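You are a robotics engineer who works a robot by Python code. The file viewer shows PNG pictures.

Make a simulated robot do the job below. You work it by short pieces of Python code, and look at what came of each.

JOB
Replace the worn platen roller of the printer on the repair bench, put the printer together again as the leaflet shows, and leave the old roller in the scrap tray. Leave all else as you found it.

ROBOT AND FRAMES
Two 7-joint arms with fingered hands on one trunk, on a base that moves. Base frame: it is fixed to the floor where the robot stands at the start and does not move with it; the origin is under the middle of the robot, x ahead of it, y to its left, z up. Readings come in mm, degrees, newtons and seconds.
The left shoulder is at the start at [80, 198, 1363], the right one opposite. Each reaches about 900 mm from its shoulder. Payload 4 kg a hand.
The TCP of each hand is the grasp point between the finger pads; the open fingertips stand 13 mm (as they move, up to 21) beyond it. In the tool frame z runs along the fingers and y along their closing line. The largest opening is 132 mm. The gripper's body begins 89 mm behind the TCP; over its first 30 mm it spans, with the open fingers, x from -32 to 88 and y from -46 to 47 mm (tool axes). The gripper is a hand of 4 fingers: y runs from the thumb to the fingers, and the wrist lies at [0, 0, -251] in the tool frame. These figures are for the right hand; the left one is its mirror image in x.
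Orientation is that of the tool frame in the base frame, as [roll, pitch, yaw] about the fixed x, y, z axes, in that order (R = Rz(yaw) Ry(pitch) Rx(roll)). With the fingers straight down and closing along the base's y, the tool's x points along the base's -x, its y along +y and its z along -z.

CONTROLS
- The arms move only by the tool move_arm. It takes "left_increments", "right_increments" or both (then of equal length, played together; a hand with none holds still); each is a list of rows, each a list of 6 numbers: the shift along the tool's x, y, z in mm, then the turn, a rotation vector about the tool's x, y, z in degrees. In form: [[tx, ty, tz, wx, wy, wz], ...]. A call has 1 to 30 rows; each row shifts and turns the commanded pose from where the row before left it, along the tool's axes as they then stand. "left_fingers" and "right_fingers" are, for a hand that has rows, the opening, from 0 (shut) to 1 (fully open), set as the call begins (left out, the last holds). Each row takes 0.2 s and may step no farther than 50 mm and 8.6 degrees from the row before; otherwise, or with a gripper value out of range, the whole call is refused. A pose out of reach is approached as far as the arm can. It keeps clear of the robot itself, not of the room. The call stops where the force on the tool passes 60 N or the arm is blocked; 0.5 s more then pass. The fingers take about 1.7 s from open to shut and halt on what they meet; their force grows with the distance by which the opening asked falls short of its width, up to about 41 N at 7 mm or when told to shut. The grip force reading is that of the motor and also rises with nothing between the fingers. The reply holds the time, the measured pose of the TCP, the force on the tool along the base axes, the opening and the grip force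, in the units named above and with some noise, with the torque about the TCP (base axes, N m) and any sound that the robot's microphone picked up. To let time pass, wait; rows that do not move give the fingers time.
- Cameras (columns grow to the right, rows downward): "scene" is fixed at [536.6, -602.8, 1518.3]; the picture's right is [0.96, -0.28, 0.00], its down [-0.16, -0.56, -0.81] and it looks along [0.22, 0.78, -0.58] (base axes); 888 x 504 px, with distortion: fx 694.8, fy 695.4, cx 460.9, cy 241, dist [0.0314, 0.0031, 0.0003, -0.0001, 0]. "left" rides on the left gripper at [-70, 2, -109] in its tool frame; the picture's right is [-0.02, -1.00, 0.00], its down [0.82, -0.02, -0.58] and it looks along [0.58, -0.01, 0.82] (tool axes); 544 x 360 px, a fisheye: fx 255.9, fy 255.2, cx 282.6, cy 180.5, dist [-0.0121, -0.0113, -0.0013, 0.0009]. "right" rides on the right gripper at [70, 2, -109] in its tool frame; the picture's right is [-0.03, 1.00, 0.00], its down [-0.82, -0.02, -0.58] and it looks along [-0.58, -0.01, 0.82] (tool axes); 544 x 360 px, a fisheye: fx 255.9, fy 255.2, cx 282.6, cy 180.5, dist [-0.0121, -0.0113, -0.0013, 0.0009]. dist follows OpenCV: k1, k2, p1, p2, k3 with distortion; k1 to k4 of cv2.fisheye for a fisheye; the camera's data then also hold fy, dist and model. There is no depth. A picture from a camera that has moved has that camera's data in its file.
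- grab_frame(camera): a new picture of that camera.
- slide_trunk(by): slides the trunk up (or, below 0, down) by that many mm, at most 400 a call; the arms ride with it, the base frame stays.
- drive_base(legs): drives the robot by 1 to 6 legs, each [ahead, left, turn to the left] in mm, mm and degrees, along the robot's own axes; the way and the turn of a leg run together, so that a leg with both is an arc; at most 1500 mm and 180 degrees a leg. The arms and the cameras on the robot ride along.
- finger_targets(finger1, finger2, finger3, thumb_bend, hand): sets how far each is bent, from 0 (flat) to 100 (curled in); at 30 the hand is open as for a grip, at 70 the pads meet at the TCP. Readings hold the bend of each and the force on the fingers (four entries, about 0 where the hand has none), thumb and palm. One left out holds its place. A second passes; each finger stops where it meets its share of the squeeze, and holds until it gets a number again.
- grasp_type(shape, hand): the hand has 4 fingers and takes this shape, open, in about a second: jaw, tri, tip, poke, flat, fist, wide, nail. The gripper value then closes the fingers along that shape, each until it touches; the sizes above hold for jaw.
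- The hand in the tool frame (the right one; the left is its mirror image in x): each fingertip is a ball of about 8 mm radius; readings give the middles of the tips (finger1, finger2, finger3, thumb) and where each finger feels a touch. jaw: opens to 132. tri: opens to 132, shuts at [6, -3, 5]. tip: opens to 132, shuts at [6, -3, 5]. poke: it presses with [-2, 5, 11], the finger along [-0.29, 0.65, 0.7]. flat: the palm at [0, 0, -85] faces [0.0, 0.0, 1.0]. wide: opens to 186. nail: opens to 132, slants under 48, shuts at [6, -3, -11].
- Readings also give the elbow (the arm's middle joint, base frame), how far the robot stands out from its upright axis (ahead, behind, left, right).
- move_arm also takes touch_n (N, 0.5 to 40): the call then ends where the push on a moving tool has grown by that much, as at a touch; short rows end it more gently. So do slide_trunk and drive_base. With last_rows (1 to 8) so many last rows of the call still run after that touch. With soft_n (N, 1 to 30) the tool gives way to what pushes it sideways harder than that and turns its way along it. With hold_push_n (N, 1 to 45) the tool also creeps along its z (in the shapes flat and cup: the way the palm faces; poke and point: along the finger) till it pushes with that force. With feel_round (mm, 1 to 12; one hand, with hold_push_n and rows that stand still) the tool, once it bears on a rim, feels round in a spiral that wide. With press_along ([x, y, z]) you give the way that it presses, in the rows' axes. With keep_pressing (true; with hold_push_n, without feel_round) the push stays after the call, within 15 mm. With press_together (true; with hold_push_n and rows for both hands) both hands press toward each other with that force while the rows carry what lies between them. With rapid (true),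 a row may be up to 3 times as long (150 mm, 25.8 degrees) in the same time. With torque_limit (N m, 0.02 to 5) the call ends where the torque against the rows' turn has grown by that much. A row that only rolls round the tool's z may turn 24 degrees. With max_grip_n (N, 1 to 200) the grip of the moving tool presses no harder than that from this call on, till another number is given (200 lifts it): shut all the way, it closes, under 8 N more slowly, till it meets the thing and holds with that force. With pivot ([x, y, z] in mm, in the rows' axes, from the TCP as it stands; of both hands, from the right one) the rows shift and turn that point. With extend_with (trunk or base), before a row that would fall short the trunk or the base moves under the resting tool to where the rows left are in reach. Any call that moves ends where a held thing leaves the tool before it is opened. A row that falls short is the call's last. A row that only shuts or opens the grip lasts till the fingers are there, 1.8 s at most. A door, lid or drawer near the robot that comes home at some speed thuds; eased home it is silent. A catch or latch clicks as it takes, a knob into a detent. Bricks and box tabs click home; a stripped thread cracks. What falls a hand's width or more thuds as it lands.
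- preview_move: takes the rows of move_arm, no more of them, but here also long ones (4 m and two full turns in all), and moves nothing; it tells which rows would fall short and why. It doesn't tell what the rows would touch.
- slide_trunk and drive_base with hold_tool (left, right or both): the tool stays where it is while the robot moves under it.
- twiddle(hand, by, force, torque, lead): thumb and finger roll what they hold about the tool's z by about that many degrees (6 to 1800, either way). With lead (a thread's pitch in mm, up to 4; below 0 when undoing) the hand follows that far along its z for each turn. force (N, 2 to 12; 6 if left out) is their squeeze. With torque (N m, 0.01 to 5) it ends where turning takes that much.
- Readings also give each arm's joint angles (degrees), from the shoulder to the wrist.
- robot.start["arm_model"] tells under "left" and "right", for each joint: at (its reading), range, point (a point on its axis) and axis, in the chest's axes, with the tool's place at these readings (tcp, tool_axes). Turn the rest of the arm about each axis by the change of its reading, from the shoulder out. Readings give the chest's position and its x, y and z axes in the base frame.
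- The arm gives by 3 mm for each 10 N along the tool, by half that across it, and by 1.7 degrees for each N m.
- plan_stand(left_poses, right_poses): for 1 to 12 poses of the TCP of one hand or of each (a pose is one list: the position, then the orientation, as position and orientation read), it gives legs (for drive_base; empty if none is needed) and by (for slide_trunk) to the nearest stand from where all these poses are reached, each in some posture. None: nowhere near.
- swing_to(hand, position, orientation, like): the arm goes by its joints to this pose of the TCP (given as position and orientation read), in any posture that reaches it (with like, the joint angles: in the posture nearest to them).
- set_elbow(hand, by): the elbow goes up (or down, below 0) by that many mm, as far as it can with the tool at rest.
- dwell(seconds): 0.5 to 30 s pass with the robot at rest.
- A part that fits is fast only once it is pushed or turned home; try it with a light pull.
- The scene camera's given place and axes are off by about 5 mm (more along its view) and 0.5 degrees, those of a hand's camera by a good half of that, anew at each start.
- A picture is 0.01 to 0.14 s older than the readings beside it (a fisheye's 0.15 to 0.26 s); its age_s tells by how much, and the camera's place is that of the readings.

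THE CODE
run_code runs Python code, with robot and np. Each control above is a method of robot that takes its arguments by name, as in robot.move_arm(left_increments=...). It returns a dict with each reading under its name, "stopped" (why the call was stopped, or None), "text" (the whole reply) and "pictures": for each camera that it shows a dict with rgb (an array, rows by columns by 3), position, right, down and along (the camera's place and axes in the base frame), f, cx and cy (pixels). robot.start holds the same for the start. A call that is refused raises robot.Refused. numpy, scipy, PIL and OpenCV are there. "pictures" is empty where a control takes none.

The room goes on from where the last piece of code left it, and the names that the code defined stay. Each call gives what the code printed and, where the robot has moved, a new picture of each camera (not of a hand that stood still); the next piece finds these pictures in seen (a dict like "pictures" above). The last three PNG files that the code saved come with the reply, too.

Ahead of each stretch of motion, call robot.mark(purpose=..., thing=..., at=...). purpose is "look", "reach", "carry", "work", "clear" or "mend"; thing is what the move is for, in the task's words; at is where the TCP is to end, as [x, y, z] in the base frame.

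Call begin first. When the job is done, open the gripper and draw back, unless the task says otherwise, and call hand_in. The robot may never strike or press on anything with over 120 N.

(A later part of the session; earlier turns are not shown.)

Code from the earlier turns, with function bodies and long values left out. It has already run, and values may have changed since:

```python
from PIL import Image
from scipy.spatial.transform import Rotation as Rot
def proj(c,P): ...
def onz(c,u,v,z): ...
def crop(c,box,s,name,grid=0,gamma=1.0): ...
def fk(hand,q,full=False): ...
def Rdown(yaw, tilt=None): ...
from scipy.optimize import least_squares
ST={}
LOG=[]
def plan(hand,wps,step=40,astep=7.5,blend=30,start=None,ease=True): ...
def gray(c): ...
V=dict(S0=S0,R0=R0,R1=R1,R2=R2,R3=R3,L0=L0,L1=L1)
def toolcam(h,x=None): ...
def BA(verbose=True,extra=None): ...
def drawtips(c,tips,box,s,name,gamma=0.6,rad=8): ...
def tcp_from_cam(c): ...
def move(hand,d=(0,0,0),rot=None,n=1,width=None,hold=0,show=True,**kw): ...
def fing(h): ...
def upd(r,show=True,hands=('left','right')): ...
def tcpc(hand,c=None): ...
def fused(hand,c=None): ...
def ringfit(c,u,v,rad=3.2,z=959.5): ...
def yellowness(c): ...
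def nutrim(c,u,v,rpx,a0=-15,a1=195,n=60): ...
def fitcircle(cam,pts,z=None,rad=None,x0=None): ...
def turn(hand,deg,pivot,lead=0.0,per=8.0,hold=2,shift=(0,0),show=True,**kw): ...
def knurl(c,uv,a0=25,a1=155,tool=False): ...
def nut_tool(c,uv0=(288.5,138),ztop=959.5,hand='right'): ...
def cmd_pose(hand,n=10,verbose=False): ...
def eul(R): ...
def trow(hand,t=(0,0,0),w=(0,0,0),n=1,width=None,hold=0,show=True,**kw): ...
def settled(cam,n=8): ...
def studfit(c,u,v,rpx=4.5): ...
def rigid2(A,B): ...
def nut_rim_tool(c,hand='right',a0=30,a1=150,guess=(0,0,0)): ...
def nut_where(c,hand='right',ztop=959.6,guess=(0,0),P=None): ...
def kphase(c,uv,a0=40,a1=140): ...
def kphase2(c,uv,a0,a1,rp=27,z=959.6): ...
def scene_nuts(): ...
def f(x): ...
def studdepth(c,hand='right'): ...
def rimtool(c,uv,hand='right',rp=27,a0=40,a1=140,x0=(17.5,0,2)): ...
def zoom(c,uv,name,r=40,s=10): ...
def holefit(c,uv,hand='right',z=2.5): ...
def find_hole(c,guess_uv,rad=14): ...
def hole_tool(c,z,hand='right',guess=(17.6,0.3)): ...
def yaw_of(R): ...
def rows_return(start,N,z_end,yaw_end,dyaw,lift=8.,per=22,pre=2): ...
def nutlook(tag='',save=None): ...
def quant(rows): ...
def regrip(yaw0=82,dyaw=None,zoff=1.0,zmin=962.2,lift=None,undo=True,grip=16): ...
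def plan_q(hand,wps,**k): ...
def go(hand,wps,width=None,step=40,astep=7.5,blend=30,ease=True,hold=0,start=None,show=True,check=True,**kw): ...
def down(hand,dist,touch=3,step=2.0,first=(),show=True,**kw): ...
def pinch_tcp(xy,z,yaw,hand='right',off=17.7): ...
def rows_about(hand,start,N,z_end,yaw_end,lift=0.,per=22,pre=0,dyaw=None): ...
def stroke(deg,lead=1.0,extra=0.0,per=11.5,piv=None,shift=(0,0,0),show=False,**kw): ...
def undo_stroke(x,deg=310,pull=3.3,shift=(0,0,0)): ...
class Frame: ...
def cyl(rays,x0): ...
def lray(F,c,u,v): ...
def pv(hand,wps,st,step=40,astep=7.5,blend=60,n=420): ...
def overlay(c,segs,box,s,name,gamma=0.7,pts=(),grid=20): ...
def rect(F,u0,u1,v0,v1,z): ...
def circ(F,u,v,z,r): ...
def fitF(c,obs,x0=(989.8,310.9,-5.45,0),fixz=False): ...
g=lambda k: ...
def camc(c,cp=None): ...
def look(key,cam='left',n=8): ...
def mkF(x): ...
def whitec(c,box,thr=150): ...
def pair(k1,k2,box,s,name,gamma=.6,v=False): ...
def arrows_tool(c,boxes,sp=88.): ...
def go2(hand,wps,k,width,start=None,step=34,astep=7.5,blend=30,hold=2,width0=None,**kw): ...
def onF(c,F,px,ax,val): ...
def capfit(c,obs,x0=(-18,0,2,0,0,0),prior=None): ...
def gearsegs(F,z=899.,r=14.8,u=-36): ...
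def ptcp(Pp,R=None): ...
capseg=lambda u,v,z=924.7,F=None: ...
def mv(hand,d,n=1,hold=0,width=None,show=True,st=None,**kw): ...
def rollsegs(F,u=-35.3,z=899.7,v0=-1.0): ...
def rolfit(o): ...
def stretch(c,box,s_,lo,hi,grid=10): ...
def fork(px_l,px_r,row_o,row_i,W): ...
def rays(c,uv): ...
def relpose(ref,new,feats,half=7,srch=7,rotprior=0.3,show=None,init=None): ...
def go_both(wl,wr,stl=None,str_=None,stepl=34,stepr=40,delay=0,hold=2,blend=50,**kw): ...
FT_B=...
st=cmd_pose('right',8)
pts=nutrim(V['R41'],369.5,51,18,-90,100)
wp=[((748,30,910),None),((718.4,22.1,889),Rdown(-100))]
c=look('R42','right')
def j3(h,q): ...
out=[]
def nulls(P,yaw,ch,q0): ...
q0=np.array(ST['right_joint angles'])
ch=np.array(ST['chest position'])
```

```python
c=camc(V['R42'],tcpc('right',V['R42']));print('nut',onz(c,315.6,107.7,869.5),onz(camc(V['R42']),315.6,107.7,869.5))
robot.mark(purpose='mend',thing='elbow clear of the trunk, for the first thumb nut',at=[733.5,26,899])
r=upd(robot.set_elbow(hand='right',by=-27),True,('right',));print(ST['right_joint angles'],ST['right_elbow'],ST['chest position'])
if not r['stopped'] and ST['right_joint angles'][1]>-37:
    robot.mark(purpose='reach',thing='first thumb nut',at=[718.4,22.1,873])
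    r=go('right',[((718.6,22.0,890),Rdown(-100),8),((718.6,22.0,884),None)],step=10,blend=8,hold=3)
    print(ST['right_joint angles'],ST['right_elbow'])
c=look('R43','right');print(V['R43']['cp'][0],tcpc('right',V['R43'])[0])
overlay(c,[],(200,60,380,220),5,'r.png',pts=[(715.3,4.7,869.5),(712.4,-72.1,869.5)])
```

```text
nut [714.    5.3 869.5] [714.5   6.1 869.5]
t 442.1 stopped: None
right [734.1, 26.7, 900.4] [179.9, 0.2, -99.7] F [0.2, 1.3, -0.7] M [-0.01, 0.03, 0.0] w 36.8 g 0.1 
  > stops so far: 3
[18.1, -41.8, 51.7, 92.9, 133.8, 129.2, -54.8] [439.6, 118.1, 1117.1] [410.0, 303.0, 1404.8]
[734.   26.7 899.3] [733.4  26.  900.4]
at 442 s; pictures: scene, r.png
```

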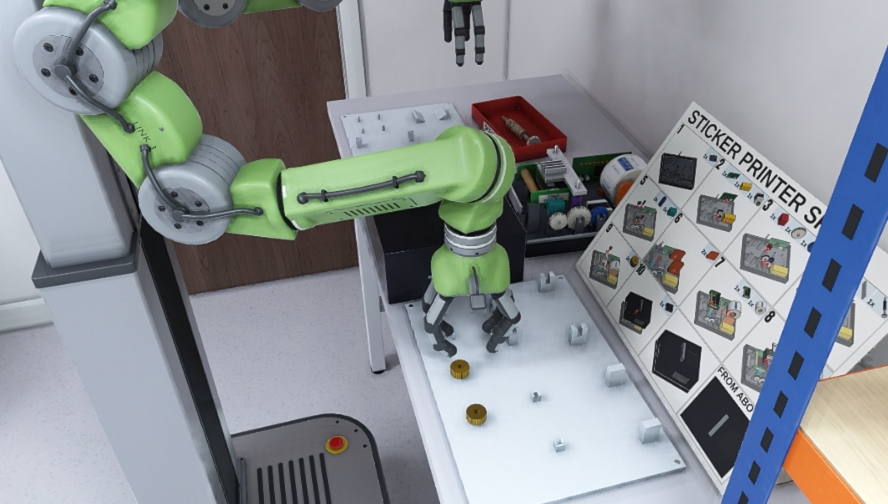

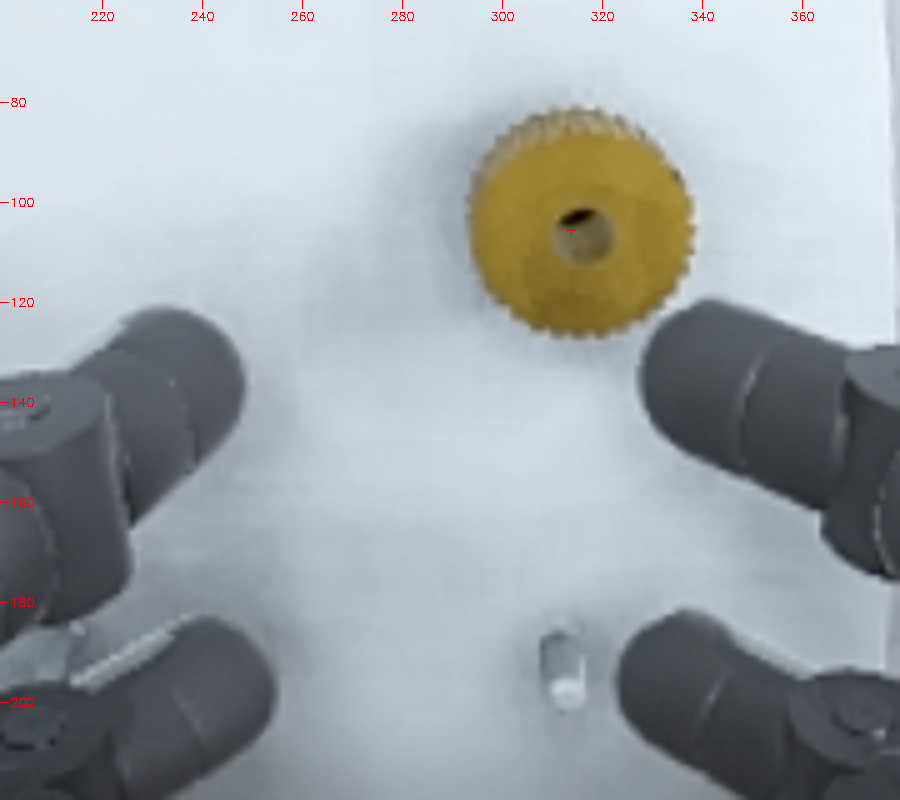

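```python
def ikj2(P,yaw,ch,q0,j2):
    def f(x):
        q=np.r_[x[0],j2,x[1:]];p,r=fk('right',q);return np.r_[p+ch-P,Rot.from_matrix(r@Rdown(yaw).T).as_rotvec()*300]
    s=least_squares(f,np.r_[q0[0],q0[2:]]);return np.r_[s.x[0],j2,s.x[1:]]
q0=np.array(ST['right_joint angles']);ch=np.array(ST['chest position']);print(fk('right',q0)[0]+ch)
for j2 in (-30,-26):
    q1=ikj2(np.array([718.6,22,897]),-100,ch,q0,j2);print(q1.round(1))
    for t in np.linspace(0,1,6):
        p,r=fk('right',q0+(q1-q0)*t);print('  ',(p+ch).round(1),round(np.degrees(np.arccos(-r[2,2])),2))
print(LOG[-1]['text'][-500:])
```

```text
[734.   26.3 901.9]
[ 19.8 -30.   26.9 110.8 127.7 137.7 -62.1]
   [734.   26.3 901.9] 0.31
   [730.7  25.2 899.8] 0.2
   [727.5  24.2 898.3] 0.12
   [724.4  23.4 897.3] 0.01
code192:9: RuntimeWarning: invalid value encountered in arccos
  p,r=fk('right',q0+(q1-q0)*t);print('  ',(p+ch).round(1),round(np.degrees(np.arccos(-r[2,2])),2))
   [721.4  22.6 896.8] nan
   [718.6  22.  897. ] nan
[ 19.8 -26.   19.8 115.1 125.9 140.1 -63.9]
   [734.   26.3 901.9] 0.31
   [730.4  25.1 899.1] 0.19
   [727.1  24.1 897.2] 0.13
   [724.   23.3 896.2] 0.09
   [721.2  22.6 896.1] nan
   [718.6  22.  897. ] nan
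forces: [0.0, 0.1, 0.0, 0.0, 0.1, 0.0]
right_fingertips: [[18.3, 26.5, 5.0], [-18.0, 25.7, 4.6], [-17.6, -25.7, 5.3], [17.6, -27.6, 4.8]]
right_joint angles: [18.1, -41.8, 51.7, 92.9, 133.8, 129.2, -54.8]
right_elbow: [439.6, 118.1, 1117.1]
trunk travel left (down, up): [-825.0, 15.0]
robot x, y, heading: [406.1, 300.9, 0.2]
stands out: [567.0, 275.0, 434.0, 372.0]
chest position: [410.0, 303.0, 1404.8]
chest axes: [[1.0, 0.0, -0.0017], [0.0, 1.0, -0.0003], [0.0017, 0.0003, 1.0]]
stops so far: 3
at 442 s; pictures: none, as the robot has not moved
```

```python
q1=ikj2(np.array([718.4,22.3,896]),-100,ch,q0,-29)
robot.mark(purpose='reach',thing='first thumb nut',at=[718.4,22.1,873])
try:
    r=upd(robot.swing_to(hand='right',position=[718.4,22.3,896],orientation=[180,0,-100],like=q1.round(1).tolist()),True,('right',))
except robot.Refused as e: print('refused',e)
print(ST['right_joint angles'],ST['right_elbow'],ST['chest position'],ST["right joints allow a turn about the tool's z of"])
c=look('R44','right');print(V['R44']['cp'][0],tcpc('right',V['R44'])[0])
overlay(c,[],(200,60,380,220),5,'r.png',pts=[(715.3,4.7,869.5),(712.4,-72.1,869.5)])
```

```text
t 443.2 stopped: stopped (right hand): the arm was blocked (arm near the robot's body); the commanded pose is now the measured one
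right [727.8, 24.5, 896.9] [179.8, 0.3, -99.8] F [-0.7, -0.3, 0.6] M [0.01, 0.03, -0.02] w 36.8 g 0.1 
  > stops so far: 4
[18.9, -42.6, 51.1, 93.7, 134.4, 128.3, -55.0] [437.2, 124.2, 1120.2] [409.9, 303.0, 1404.9] [230.0, 0.0]
[727.7  25.4 896.3] [727.7  25.3 896.2]
at 443 s; pictures: scene, right, r.png
```

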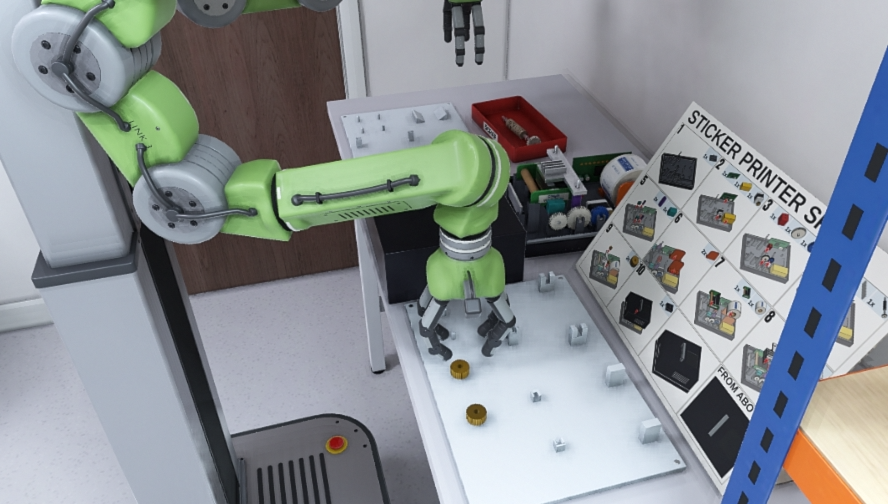

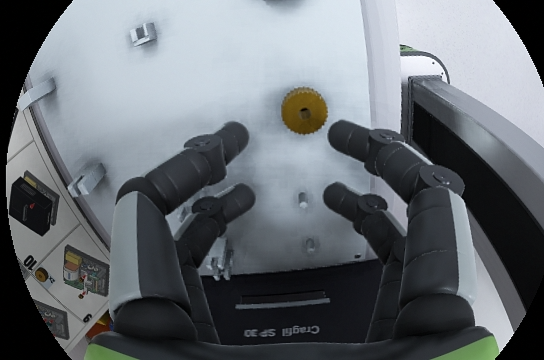

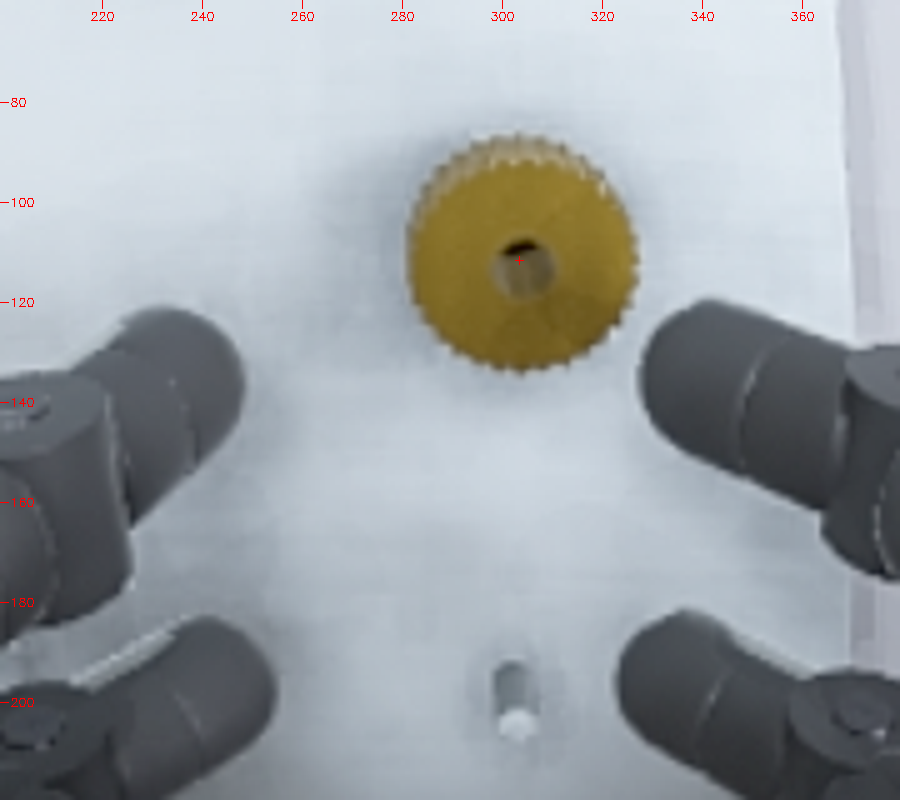

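```python
c4=camc(V['R44']);c1=camc(V['R41'],tcpc('right',V['R41']));cs=V['S40']
print('nut',onz(c4,304.5,113.3,869.5))
print('small holder',onz(c4,143,35,870),onz(cs,535,397,868))
print('pin1',onz(c4,302.5,205,870),onz(cs,453,335,868),' pin2',onz(c4,310,247,870),onz(cs,445,312,868))
print('cradle',onz(c1,256,122,885),onz(c1,256,140,885),onz(cs,511,325,885),' cradle2',onz(c1,271,212,885),onz(cs,495,293,885))
q0=np.array(ST['right_joint angles']);ch=np.array(ST['chest position'])
def corner(q):
    p,a,e=j3('right',q);t=np.radians(q[0]);return np.array([p[0]-60*np.cos(t)+50*np.sin(t),p[1]+60*np.sin(t)+50*np.cos(t)])
def sim(poses,q,ch):
    out=[]
    for P,R in poses:
        for it in range(4):
            p,r,pts,ax=fk('right',q,True);e=np.r_[(P-ch-p)/1000,Rot.from_matrix(R@r.T).as_rotvec()]
            J=np.vstack([np.cross(ax,(p-pts)/1000).T,ax.T]);q=q+np.degrees(np.linalg.pinv(J)@e)
        out.append(q)
    return out
for i in (55,150,168,169,171):
    l=LOG[i];h='left' if i==150 else 'right';print(i,l[h+'_joint angles'][:4],corner(l[h+'_joint angles']).round(0))
st=cmd_pose('right',8);N=np.array([715.0,5.0])
for yaw in (260,230,210,195,180):
    rows,poses=plan('right',[(pinch_tcp(N,886,yaw),Rdown(yaw)),(pinch_tcp(N,873,yaw),None)],10,7,5,st)
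    qs=sim(poses,q0,ch);print(yaw,pinch_tcp(N,873,yaw).round(1),qs[-1].round(1),np.array([corner(q) for q in qs])[[0,len(qs)//2,-4,-1]].round(0).tolist())
```

```text
nut [714.9   5.8 869.5]
small holder [790.  -60.6 870. ] [783.1 -71.3 868. ]
pin1 [725.5  69.5 870. ] [715.9  61.1 868. ]  pin2 [725.8 114.6 870. ] [717.5 109.  868. ]
cradle [797.1  36.8 885. ] [800.1  49.4 885. ] [790.9  41.  885. ]  cradle2 [803.6 114.  885. ] [791.1 109.8 885. ]
55 [19.3, -34.9, 34.8, 97.5] [-52. -99.]
150 [7.2, -33.7, 76.9, 64.6] [ -67. -129.]
168 [11.8, -37.4, 57.6, 84.4] [ -70. -116.]
169 [18.2, -42.2, 52.2, 90.1] [-70. -97.]
171 [18.9, -42.6, 51.1, 93.7] [-70. -95.]
260 [718.1  22.4 873. ] [ 19.8 -42.   46.5  93.8 138.  121.9 -51.8] [[-69.0, -94.0], [-67.0, -93.0], [-69.0, -94.0], [-67.0, -93.0]]
230 [726.4  18.6 873. ] [ 20.  -38.   42.7  95.  136.7 124.  -23.2] [[-69.0, -95.0], [-61.0, -95.0], [-61.0, -95.0], [-58.0, -95.0]]
210 [730.3  13.9 873. ] [ 20.6 -35.5  40.2  95.9 135.9 125.3  -4.7] [[-69.0, -95.0], [-59.0, -95.0], [-55.0, -95.0], [-51.0, -96.0]]
195 [732.1   9.6 873. ] [ 21.4 -33.9  38.3  96.6 135.4 126.2   9. ] [[-69.0, -95.0], [-56.0, -95.0], [-50.0, -95.0], [-46.0, -96.0]]
180 [732.7   5.  873. ] [ 22.3 -32.4  36.4  97.5 134.9 127.   22.6] [[-69.0, -95.0], [-54.0, -94.0], [-45.0, -94.0], [-41.0, -95.0]]
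at 443 s; pictures: scene
```

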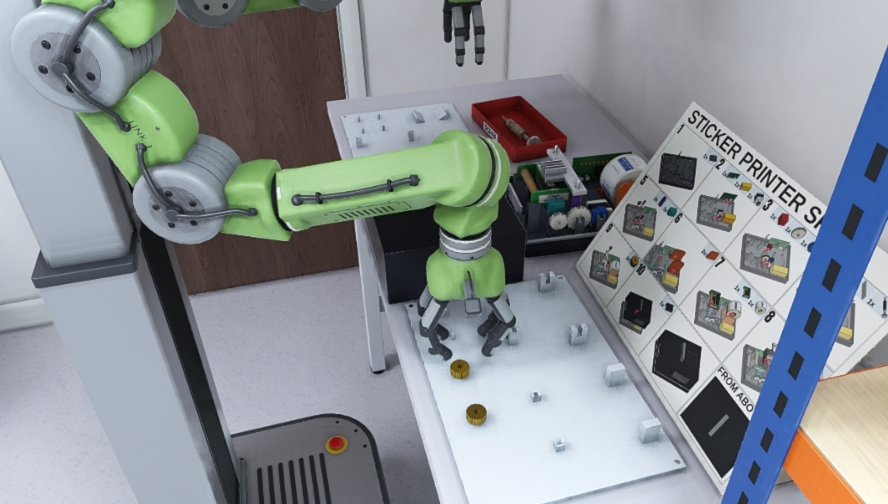

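```python
robot.mark(purpose='reach',thing='first thumb nut',at=pinch_tcp(N,873,200).round(1).tolist())
N=np.array([714.9,5.5])
r=go('right',[(pinch_tcp(N,887,200),Rdown(200))],step=10,astep=8,hold=3)
print(ST['right_joint angles'],ST['chest position'],corner(ST['right_joint angles']))
c=look('R45','right');print(V['R45']['cp'][0],tcpc('right',V['R45'])[0])
overlay(c,[],(200,60,380,220),5,'r.png',pts=[(714.9,5.5,869.5)])
```

```text
t 446.7 stopped: None
right [731.7, 11.1, 886.4] [-179.9, -0.3, -159.9] F [-0.2, -1.0, -0.1] M [0.0, 0.01, 0.02] w 36.8 g 0.1 [0.0, -0.17, 0.17]
  > stops so far: 4
[21.0, -35.3, 41.1, 97.6, 132.9, 129.9, 1.9] [409.9, 303.0, 1404.9] [-50.2 -95.2]
[731.5  11.5 887.1] [731.8  10.5 886.8]
at 447 s; pictures: scene, right, r.png
```

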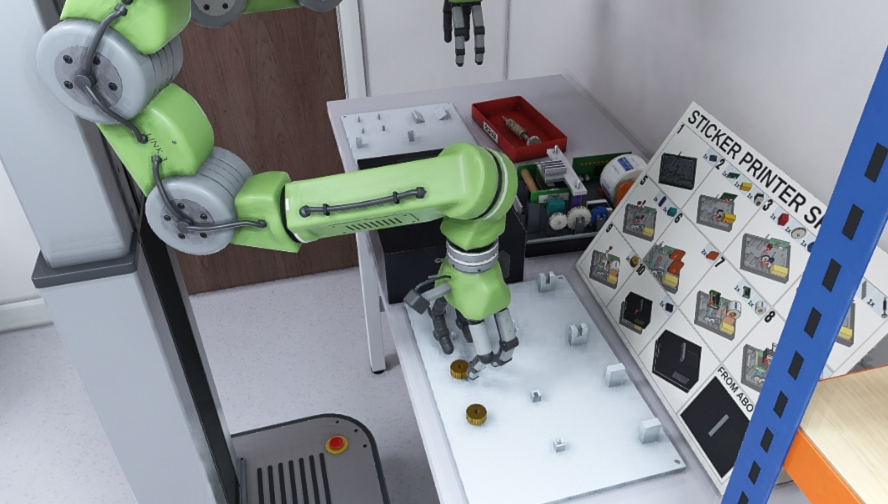

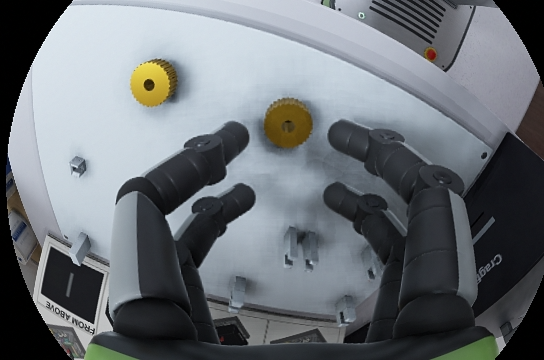

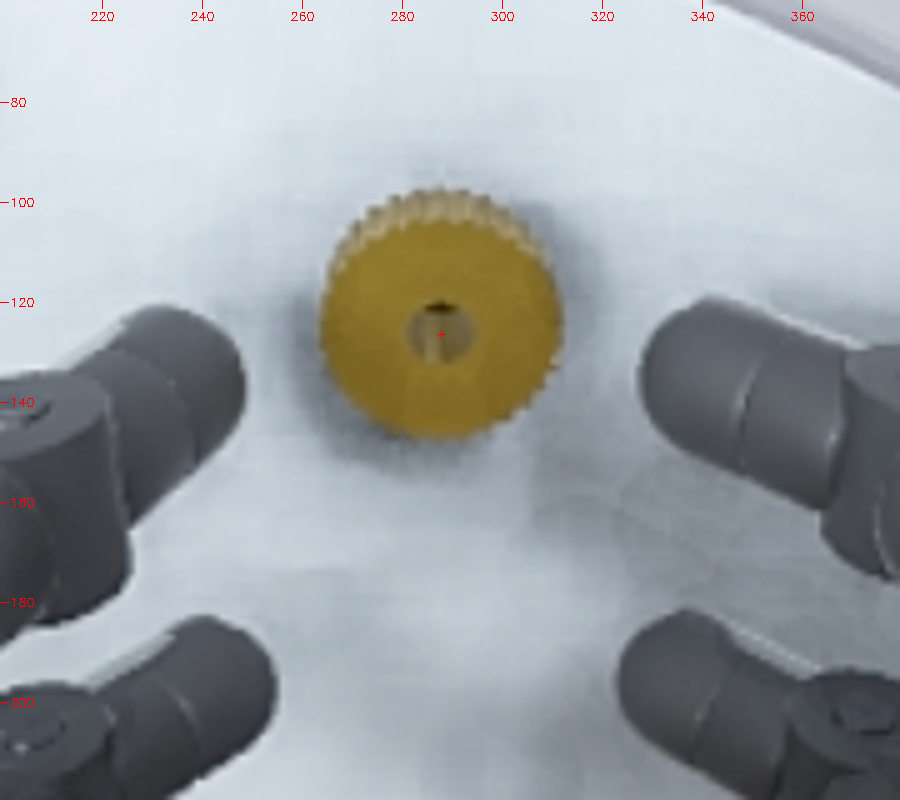

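```python
x=rimtool(V['R45'],(287.6,125.9),rp=23,a0=20,a1=160,x0=(17.5,0,17));print('rim in tool',x)
robot.mark(purpose='reach',thing='first thumb nut',at=pinch_tcp(N,873,200).round(1).tolist())
r=upd(robot.move_arm(right_increments=[[0,0,5,0,0,0],[0,0,4.5,0,0,0],[0,0,3,0,0,0],[0,0,1.7,0,0,0],[0]*6],touch_n=4),True,('right',))
c=look('R46','right');print(V['R46']['cp'][0],tcpc('right',V['R46'])[0])
u,v=proj(c,(714.9,5.5,869.5))[0];print(u,v,rimtool(V['R46'],(u,v),rp=26,a0=20,a1=160,x0=(17.5,0,3)))
overlay(c,[],(200,60,380,220),5,'r.png',pts=[(714.9,5.5,869.5)])
```

```text
rim in tool [17.  -0.1 19.3]
t 447.9 stopped: None
right [731.1, 10.6, 872.6] [-179.9, -0.3, -159.9] F [-0.1, 0.2, 0.4] M [0.03, -0.02, 0.0] w 36.8 g 0.2 
  > stops so far: 4
[731.5  11.5 872.8] [732.7  11.7 872.9]
288.3205233302485 138.2675514588351 [17.  -1.   4.3]
at 448 s; pictures: scene, right, r.png
```

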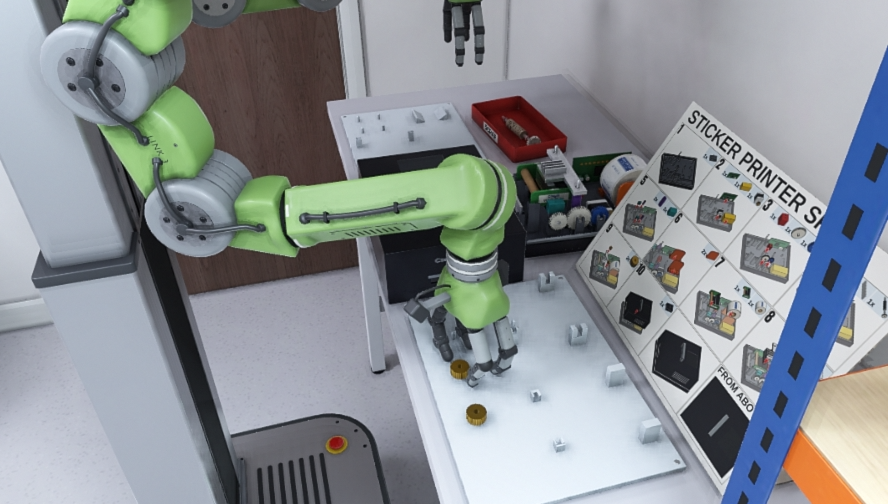

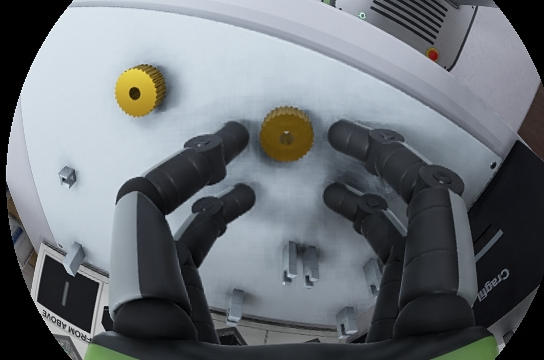

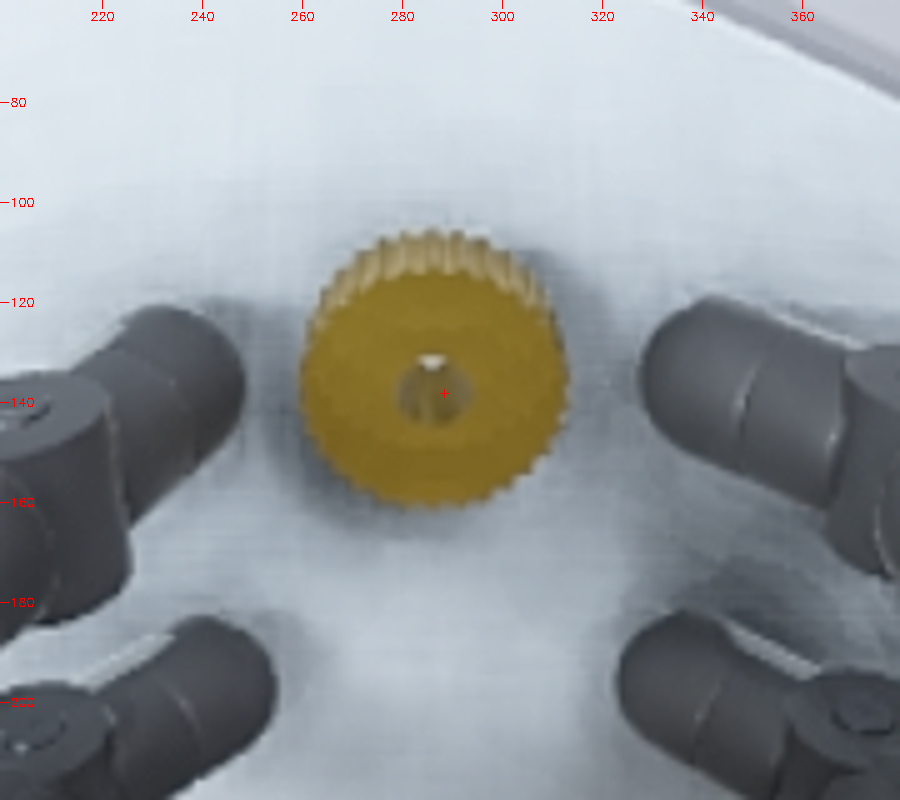

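```python
r=upd(robot.move_arm(right_increments=[[-0.4,-0.4,0.9,0,0,0]]+[[0]*6]*7,right_fingers=0,max_grip_n=16),True,('right',))
print(ST['right_finger forces'],ST['right_fingertips'])
c=look('R47','right');print(V['R47']['cp'][0],tcpc('right',V['R47'])[0])
print(rimtool(V['R47'],(287,139),rp=26,a0=40,a1=140,x0=(17.5,0,3)))
drawtips(V['R47'],ST['right_fingertips'],(220,85,360,195),7,'r.png',0.7,7.8)
```

```text
t 449.9 stopped: None
right [732.4, 11.7, 872.7] [-180.0, -0.2, -159.9] F [0.9, 0.4, 1.4] M [0.01, -0.02, 0.02] w 13.8 g 16.0 [-0.07, -0.1, 2.18]
  > stops so far: 4
[7.3, 0.1, 0.1, 0.0, 7.4, 0.1] [[18.1, 17.7, 4.2], [-18.1, 5.4, 3.9], [-18.0, -5.0, 5.0], [17.9, -17.4, 4.2]]
[732.1  11.2 871.8] [733.1  11.5 871.1]
[18.   0.8  4.1]
at 450 s; pictures: scene, right, r.png
```

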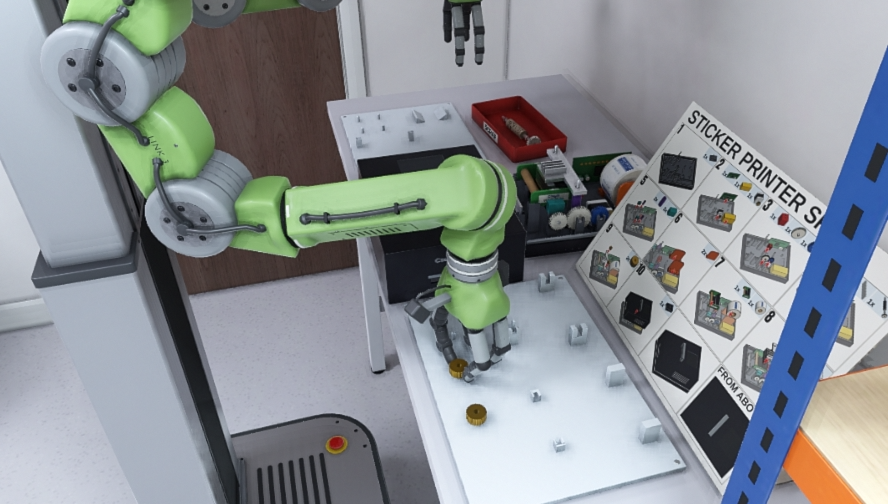

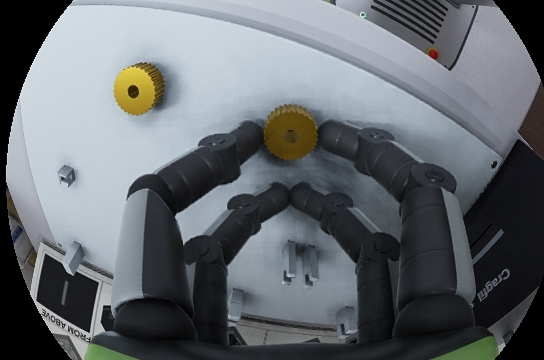

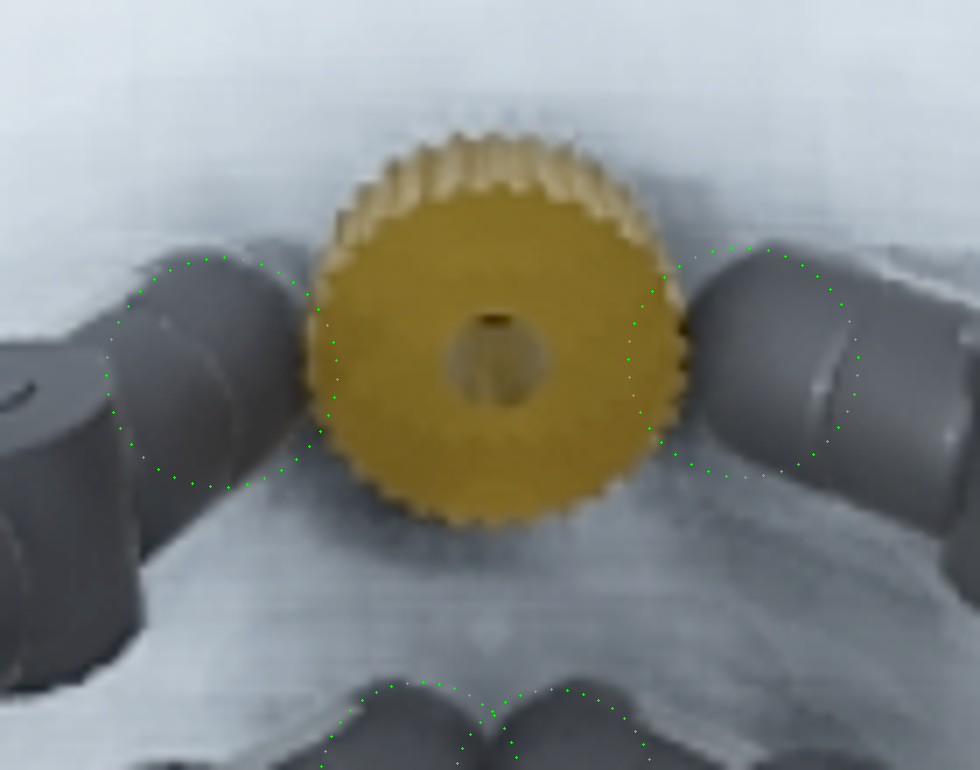

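```python
robot.mark(purpose='carry',thing='first thumb nut to the right stud',at=pinch_tcp((984.3,253.2),967,32).round(1).tolist())
r=upd(robot.move_arm(right_increments=[[0,0,-4,0,0,0],[0,0,-8,0,0,0],[0,0,-8,0,0,0],[0,0,-5,0,0,0]]),True,('right',))
print(ST['right_finger forces'],ST['right_fingertips'])
c=look('R48','right');print(V['R48']['cp'][0],tcpc('right',V['R48'])[0])
print(rimtool(V['R48'],(290,137),rp=26,a0=40,a1=140,x0=(17.5,0,3)))
pair('R47','R48',(240,90,340,180),6,'r.png',gamma=.7)
st=cmd_pose('right',8)
SR=np.array([984.3,253.2])
T1=pinch_tcp(SR,984,32,off=38)
wp=[((760,20,935),None,30),((870,130,1000),None),((935,205,1000),None,30),(T1,Rdown(32))]
print(T1)
def planyaw(wps,st,y0,y1,step=40,astep=8.2,blend=50):
    # rotation spread evenly over the way, through more than 180 degrees if need be
    Ps=[st[0]]+[np.array(w[0],float) for w in wps];L=np.r_[0,np.cumsum(np.linalg.norm(np.diff(Ps,axis=0),axis=1))]
    return [(w[0],Rdown(y0+(y1-y0)*L[i+1]/L[-1]))+tuple(w[2:]) for i,w in enumerate(wps)]
wp=planyaw(wp,st,200,392)
print(pv('right',wp,st,astep=8.2,blend=50))
rows,poses=plan('right',wp,40,8.2,50,st);qs=sim(poses,np.array(ST['right_joint angles']),np.array(ST['chest position']))
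print([corner(q).round(0).tolist() for q in qs[::3]],qs[-1].round(0))
```

```text
t 451.1 stopped: None
right [730.8, 11.6, 897.9] [-179.9, -0.2, -159.9] F [0.1, -0.3, -0.2] M [0.01, -0.06, 0.01] w 13.4 g 16.2 
  > stops so far: 4
[14.5, 0.1, 0.1, 0.0, 14.5, 0.0] [[18.1, 17.7, 4.2], [-17.5, 4.9, 4.3], [-18.6, -4.6, 3.8], [18.4, -16.3, 4.1]]
[732.   11.3 896.9] [731.5  11.8 898.4]
[17.2  1.4  4.6]
[952.1 233.1 984. ]
(26, 'every row is in reach | right ')
[[-53.0, -96.0], [-60.0, -104.0], [-67.0, -120.0], [-69.0, -135.0], [-65.0, -148.0], [-53.0, -158.0], [-33.0, -165.0], [-10.0, -166.0], [11.0, -165.0]] [ -15.    2.   67.   32.  135.  127. -151.]
at 451 s; pictures: scene, right, r.png
```

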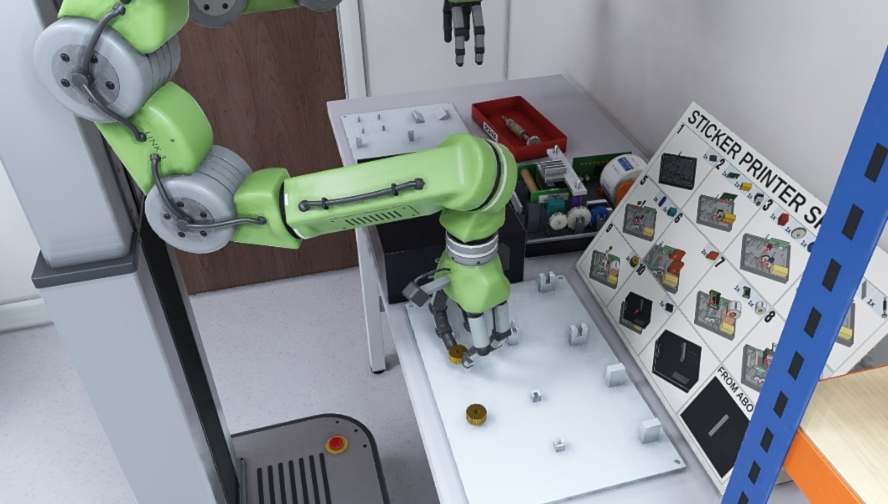

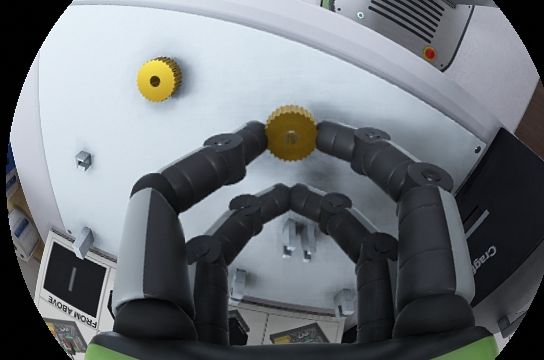

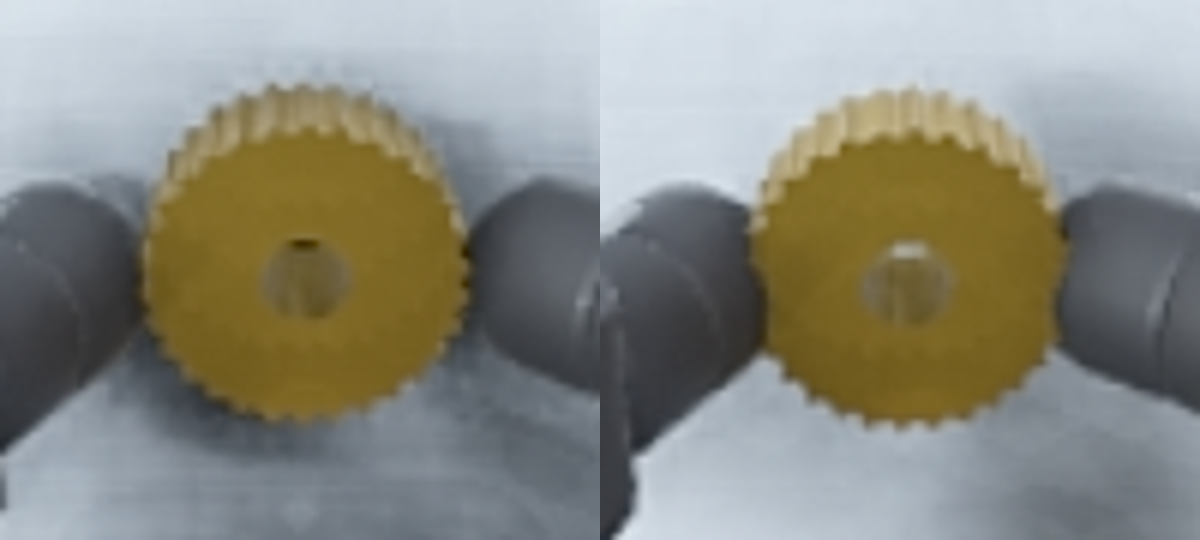

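```python
print('leaflet bottom',onz(cs,577,266,853),onz(cs,660,388,853),onz(cs,722,484,853))
for wp0 in ([((830,5,935),None,60),((905,130,990),None),((935,205,1000),None,30),(T1,None)],
            [((840,-5,925),None,60),((915,130,985),None),((935,205,997),None,30),(T1,None)]):
    wp=planyaw(wp0,st,200,392)
    print(pv('right',wp,st,astep=8.2,blend=50))
    rows,poses=plan('right',wp,40,8.2,50,st);qs=sim(poses,np.array(ST['right_joint angles']),np.array(ST['chest position']))
    print([corner(q).round(0).tolist() for q in qs[::2]],qs[-1].round(0))
    print([(p.round(0).tolist(),round(yaw_of(R))) for p,R in poses[::3]])
```

```text
leaflet bottom [947.5 172.7 853. ] [946.  -88.1 853. ] [ 941.4 -231.   853. ]
(26, 'every row is in reach | right ')
[[-51.0, -96.0], [-47.0, -101.0], [-42.0, -107.0], [-37.0, -115.0], [-35.0, -123.0], [-36.0, -131.0], [-36.0, -139.0], [-34.0, -147.0], [-29.0, -153.0], [-22.0, -159.0], [-13.0, -163.0], [-0.0, -165.0], [12.0, -164.0]] [ -15.    2.   65.   35.  134.  128. -152.]
[([738.0, 11.0, 899.0], -157), ([777.0, 8.0, 914.0], -134), ([817.0, 15.0, 932.0], -110), ([850.0, 40.0, 950.0], -87), ([872.0, 75.0, 966.0], -63), ([894.0, 112.0, 981.0], -39), ([914.0, 152.0, 992.0], -15), ([932.0, 196.0, 997.0], 9), ([950.0, 230.0, 986.0], 30)]
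(26, 'every row is in reach | right ')
[[-50.0, -96.0], [-44.0, -101.0], [-36.0, -107.0], [-29.0, -114.0], [-26.0, -122.0], [-26.0, -130.0], [-27.0, -137.0], [-26.0, -145.0], [-22.0, -151.0], [-17.0, -157.0], [-11.0, -162.0], [-0.0, -165.0], [12.0, -164.0]] [ -15.    2.   64.   36.  134.  129. -153.]
[([738.0, 10.0, 898.0], -157), ([779.0, 4.0, 909.0], -134), ([823.0, 6.0, 923.0], -110), ([858.0, 30.0, 940.0], -87), ([880.0, 66.0, 957.0], -63), ([900.0, 104.0, 973.0], -39), ([918.0, 146.0, 987.0], -15), ([933.0, 193.0, 994.0], 9), ([950.0, 230.0, 985.0], 30)]
at 451 s; pictures: scene
```

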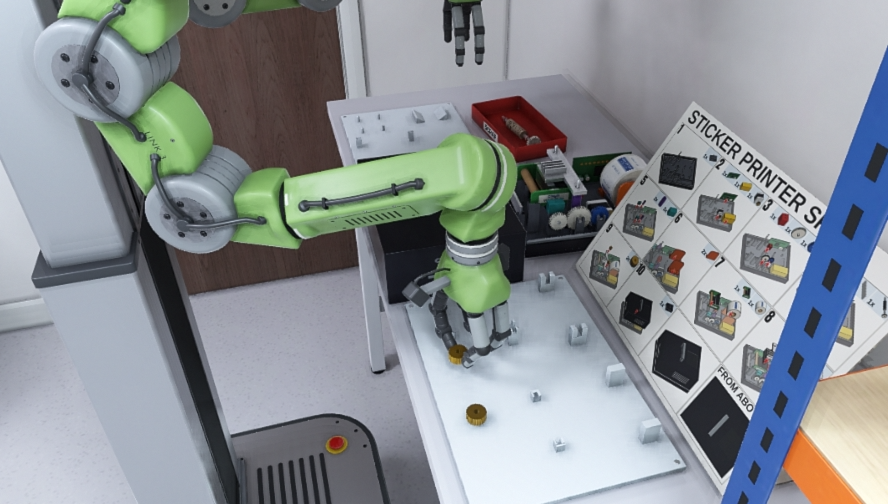

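```python
wp=planyaw([((830,5,945),None,60),((905,130,992),None),((935,205,1000),None,30),(T1,None)],st,200,392)
r=go('right',wp,astep=8.2,blend=50,hold=3,start=st)
print(ST['right_joint angles'],ST['chest position'],ST['right_finger forces'])
c=look('R49','right');print(V['R49']['cp'][0],yaw_of(V['R49']['cp'][1]),tcpc('right',V['R49'])[0])
overlay(c,[],(200,30,380,190),5,'r.png',pts=[(*SR,959.1),(*SR,948)])
```

```text
t 457.7 stopped: None
right [951.6, 232.8, 983.8] [179.9, 0.0, 32.1] F [0.8, 0.4, -0.2] M [0.0, 0.0, 0.0] w 13.4 g 16.4 [-0.19, 0.09, -0.61]
  > stops so far: 4
[-15.3, 1.7, 65.9, 35.1, 133.9, 128.6, -152.8] [410.1, 302.9, 1404.3] [14.4, 0.0, 0.1, 0.0, 14.4, 0.1]
[952.  233.1 983.8] 32.062483690671414 [952.2 231.9 984.4]
at 458 s; pictures: scene, right, r.png
```

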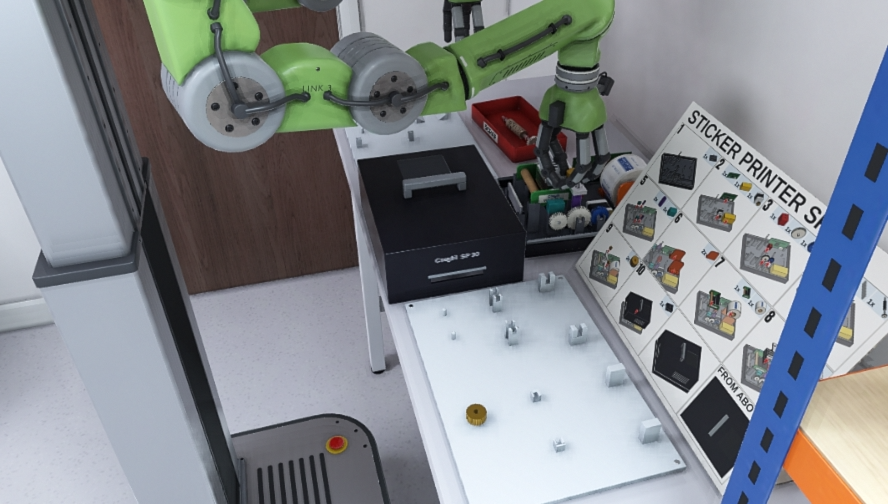

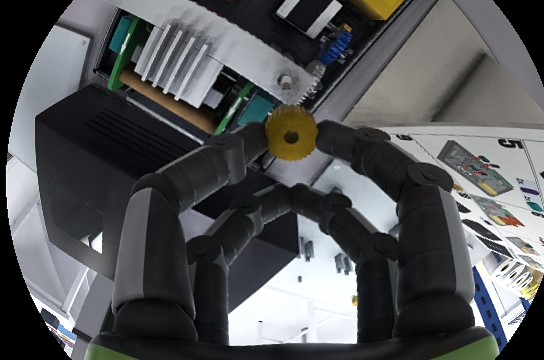

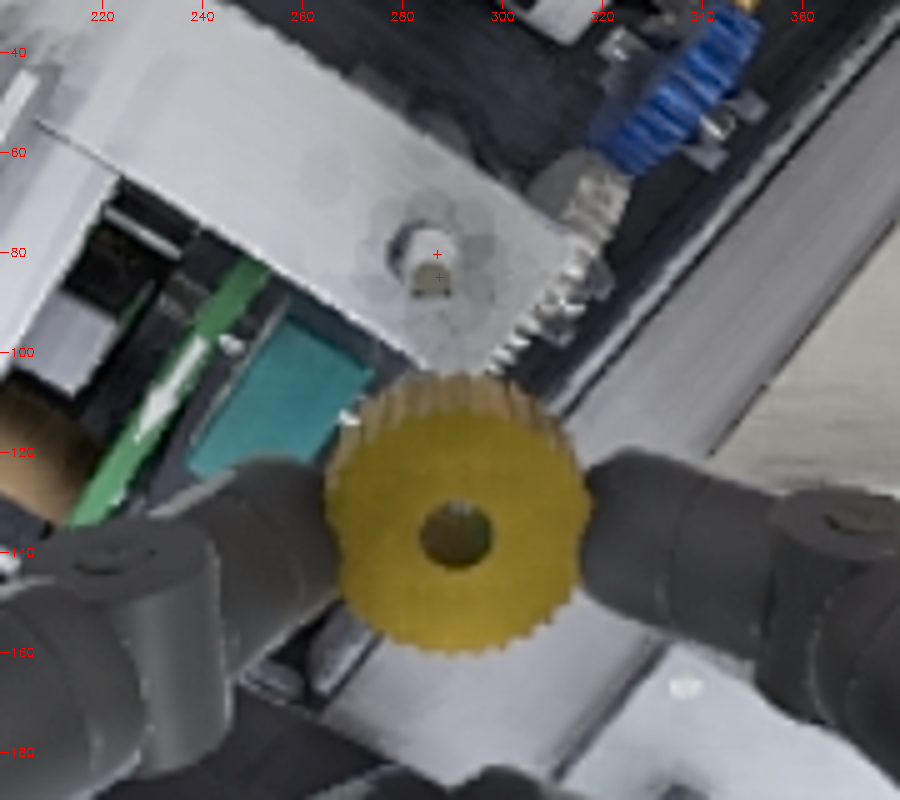

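```python
v=V['R49']
Image.fromarray(stretch(v,(268,62,304,98),24,60,220,grid=4)).save('r.png')
x,e,uv=hole_tool(v,3.8);print('hole',x,e,uv,rimtool(v,uv))
for z in (3,3.5,4,4.5): print(z,hole_tool(v,z)[0])
crop(v,(60,0,420,200),3,'r2.png',grid=20,gamma=0.7)
```

```text
hole [18.1  1.4  3.3] 0.10543256285153729 [291.1 136.9] [15.8  1.3  6.9]
3 [18.5  1.3  3.3]
3.5 [18.2  1.4  3.3]
4 [18.   1.4  3.3]
4.5 [17.8  1.4  3.3]
at 458 s; pictures: r.png, r2.png
```

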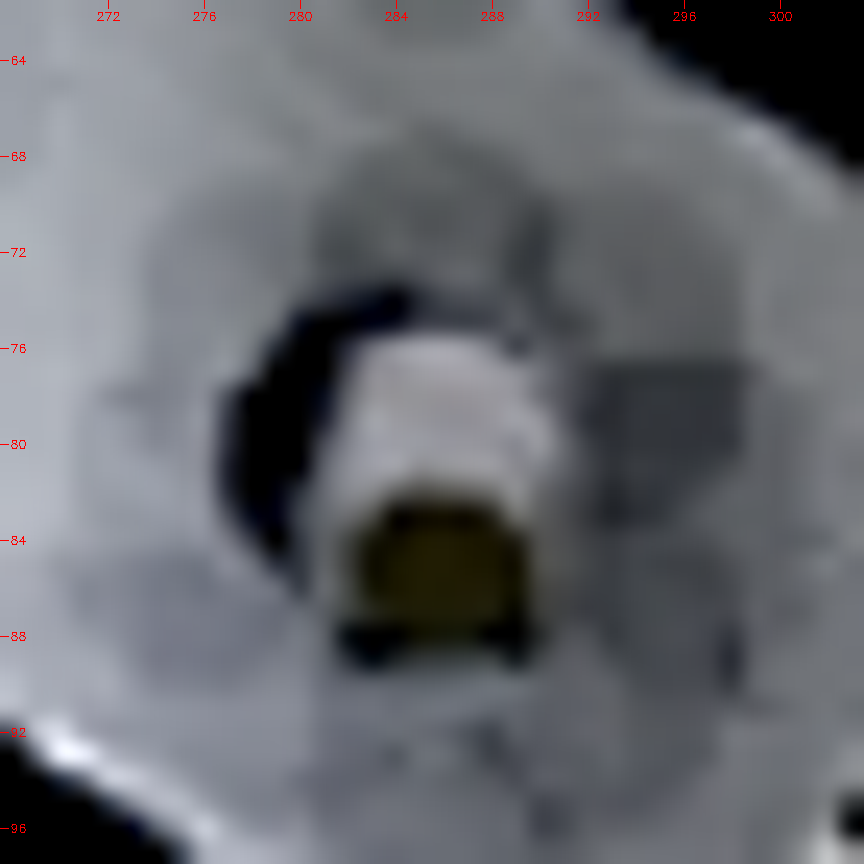

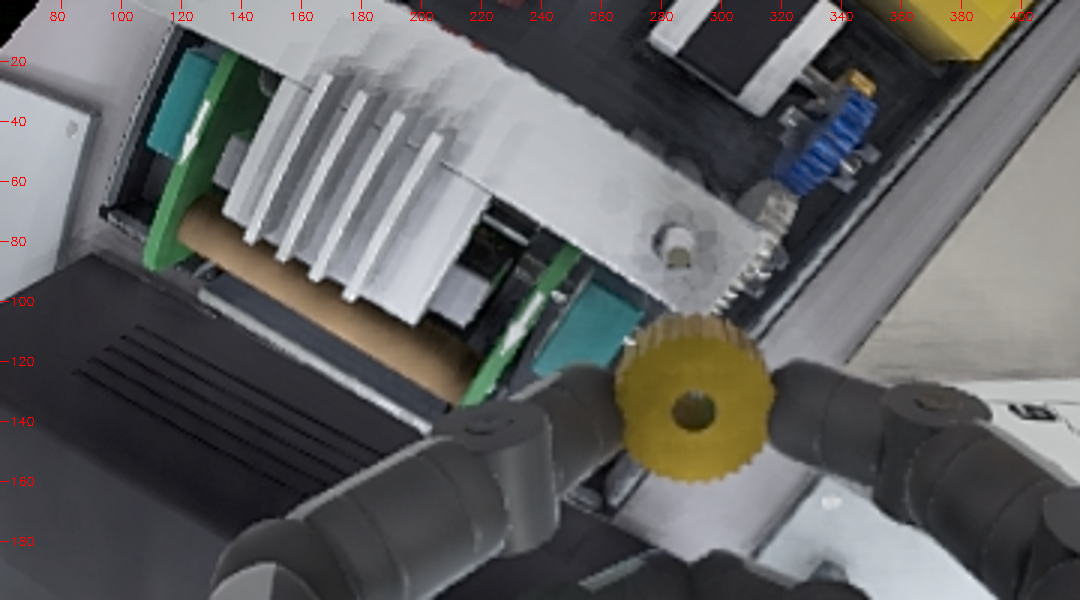

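```python
c=camc(V['R49']);S=onz(c,285.8,85.4,959.1);print('stud',S)
print(FT_B)
crB=camc(V['R27']);W=[onz(crB,*f) for f in FT_B]
print([(proj(c,w)[0].round(0).tolist(),round(w[2])) for w in W])
HOLE=np.array([18.1,1.4,0])
R32=Rdown(32)
T2=np.array([S[0],S[1],976.5])-R32@HOLE;print(T2)
robot.mark(purpose='carry',thing='first thumb nut onto the right stud',at=[T2[0],T2[1],967])
mid=T2+[0,0,3]-R32@np.array([4,0,0])
r=go('right',[(mid,R32,3),(T2,None)],step=8,blend=3,hold=3)
look('R50','right');print(V['R50']['cp'][0],tcpc('right',V['R50'])[0])
FT_N=[(143,79,955.3),(154,86,955.3),(165,92,955.3),(176,99,955.3),(168,26,955.3),(180,32,955.3),(193,38,955.3),(205,45,955.3),(224,65,948),(312,77,948)]
P,R=relpose(V['R49'],V['R50'],FT_N,show=True);print('true',P,'hole at',P+R@HOLE,'stud',S)
pair('R49','R50',(120,10,380,190),2.6,'r.png',gamma=.7)
```

```text
stud [983.7 253.8 959.1]
[(297, 36, 924.7), (342, 38, 924.7), (297, 58, 924.7), (341, 59, 924.7), (222, 44, 892), (222, 86, 892), (176, 50, 892), (166, 15, 893), (80, 70, 893), (150, 72, 868), (385, 10, 878), (334, 262, 886), (221, 262, 886), (346, 226, 857), (510, 135, 970)]
[([272.0, 103.0], 925), ([251.0, 131.0], 925), ([256.0, 93.0], 925), ([236.0, 121.0], 925), ([308.0, 38.0], 892), ([276.0, 12.0], 892), ([338.0, 5.0], 892), ([370.0, 25.0], 893), ([414.0, -62.0], 893), ([344.0, -34.0], 868), ([253.0, 159.0], 878), ([53.0, 24.0], 886), ([116.0, -94.0], 886), ([82.0, 41.0], 857), ([141.0, 234.0], 970)]
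[967.6 245.4 976.5]
t 459.2 stopped: None
right [966.4, 246.3, 977.0] [179.9, 0.1, 32.1] F [-0.1, -1.1, 0.0] M [-0.02, 0.01, -0.03] w 13.4 g 15.9 [0.07, 0.06, -0.54]
  > stops so far: 4
[967.6 245.5 976.4] [968.  246.4 977. ]
corr [ 0.2 -0.3  4.1  0.   0.2 -0. ] 
score [0.9 0.9 0.9 0.9 0.9 0.9 0.8 0.6 0.9 0. ] 
res [[0.1, 0.4], [0.2, 0.3], [-0.3, 0.1], [-0.6, -0.0], [0.3, 0.2], [0.2, -0.2], [0.3, -0.8], [0.0, -0.0], [-0.6, -0.1], [-0.0, 0.0]]
true [967.8 245.1 980.6] hole at [983.9 253.5 980.5] stud [983.7 253.8 959.1]
at 459 s; pictures: scene, right, r.png
```

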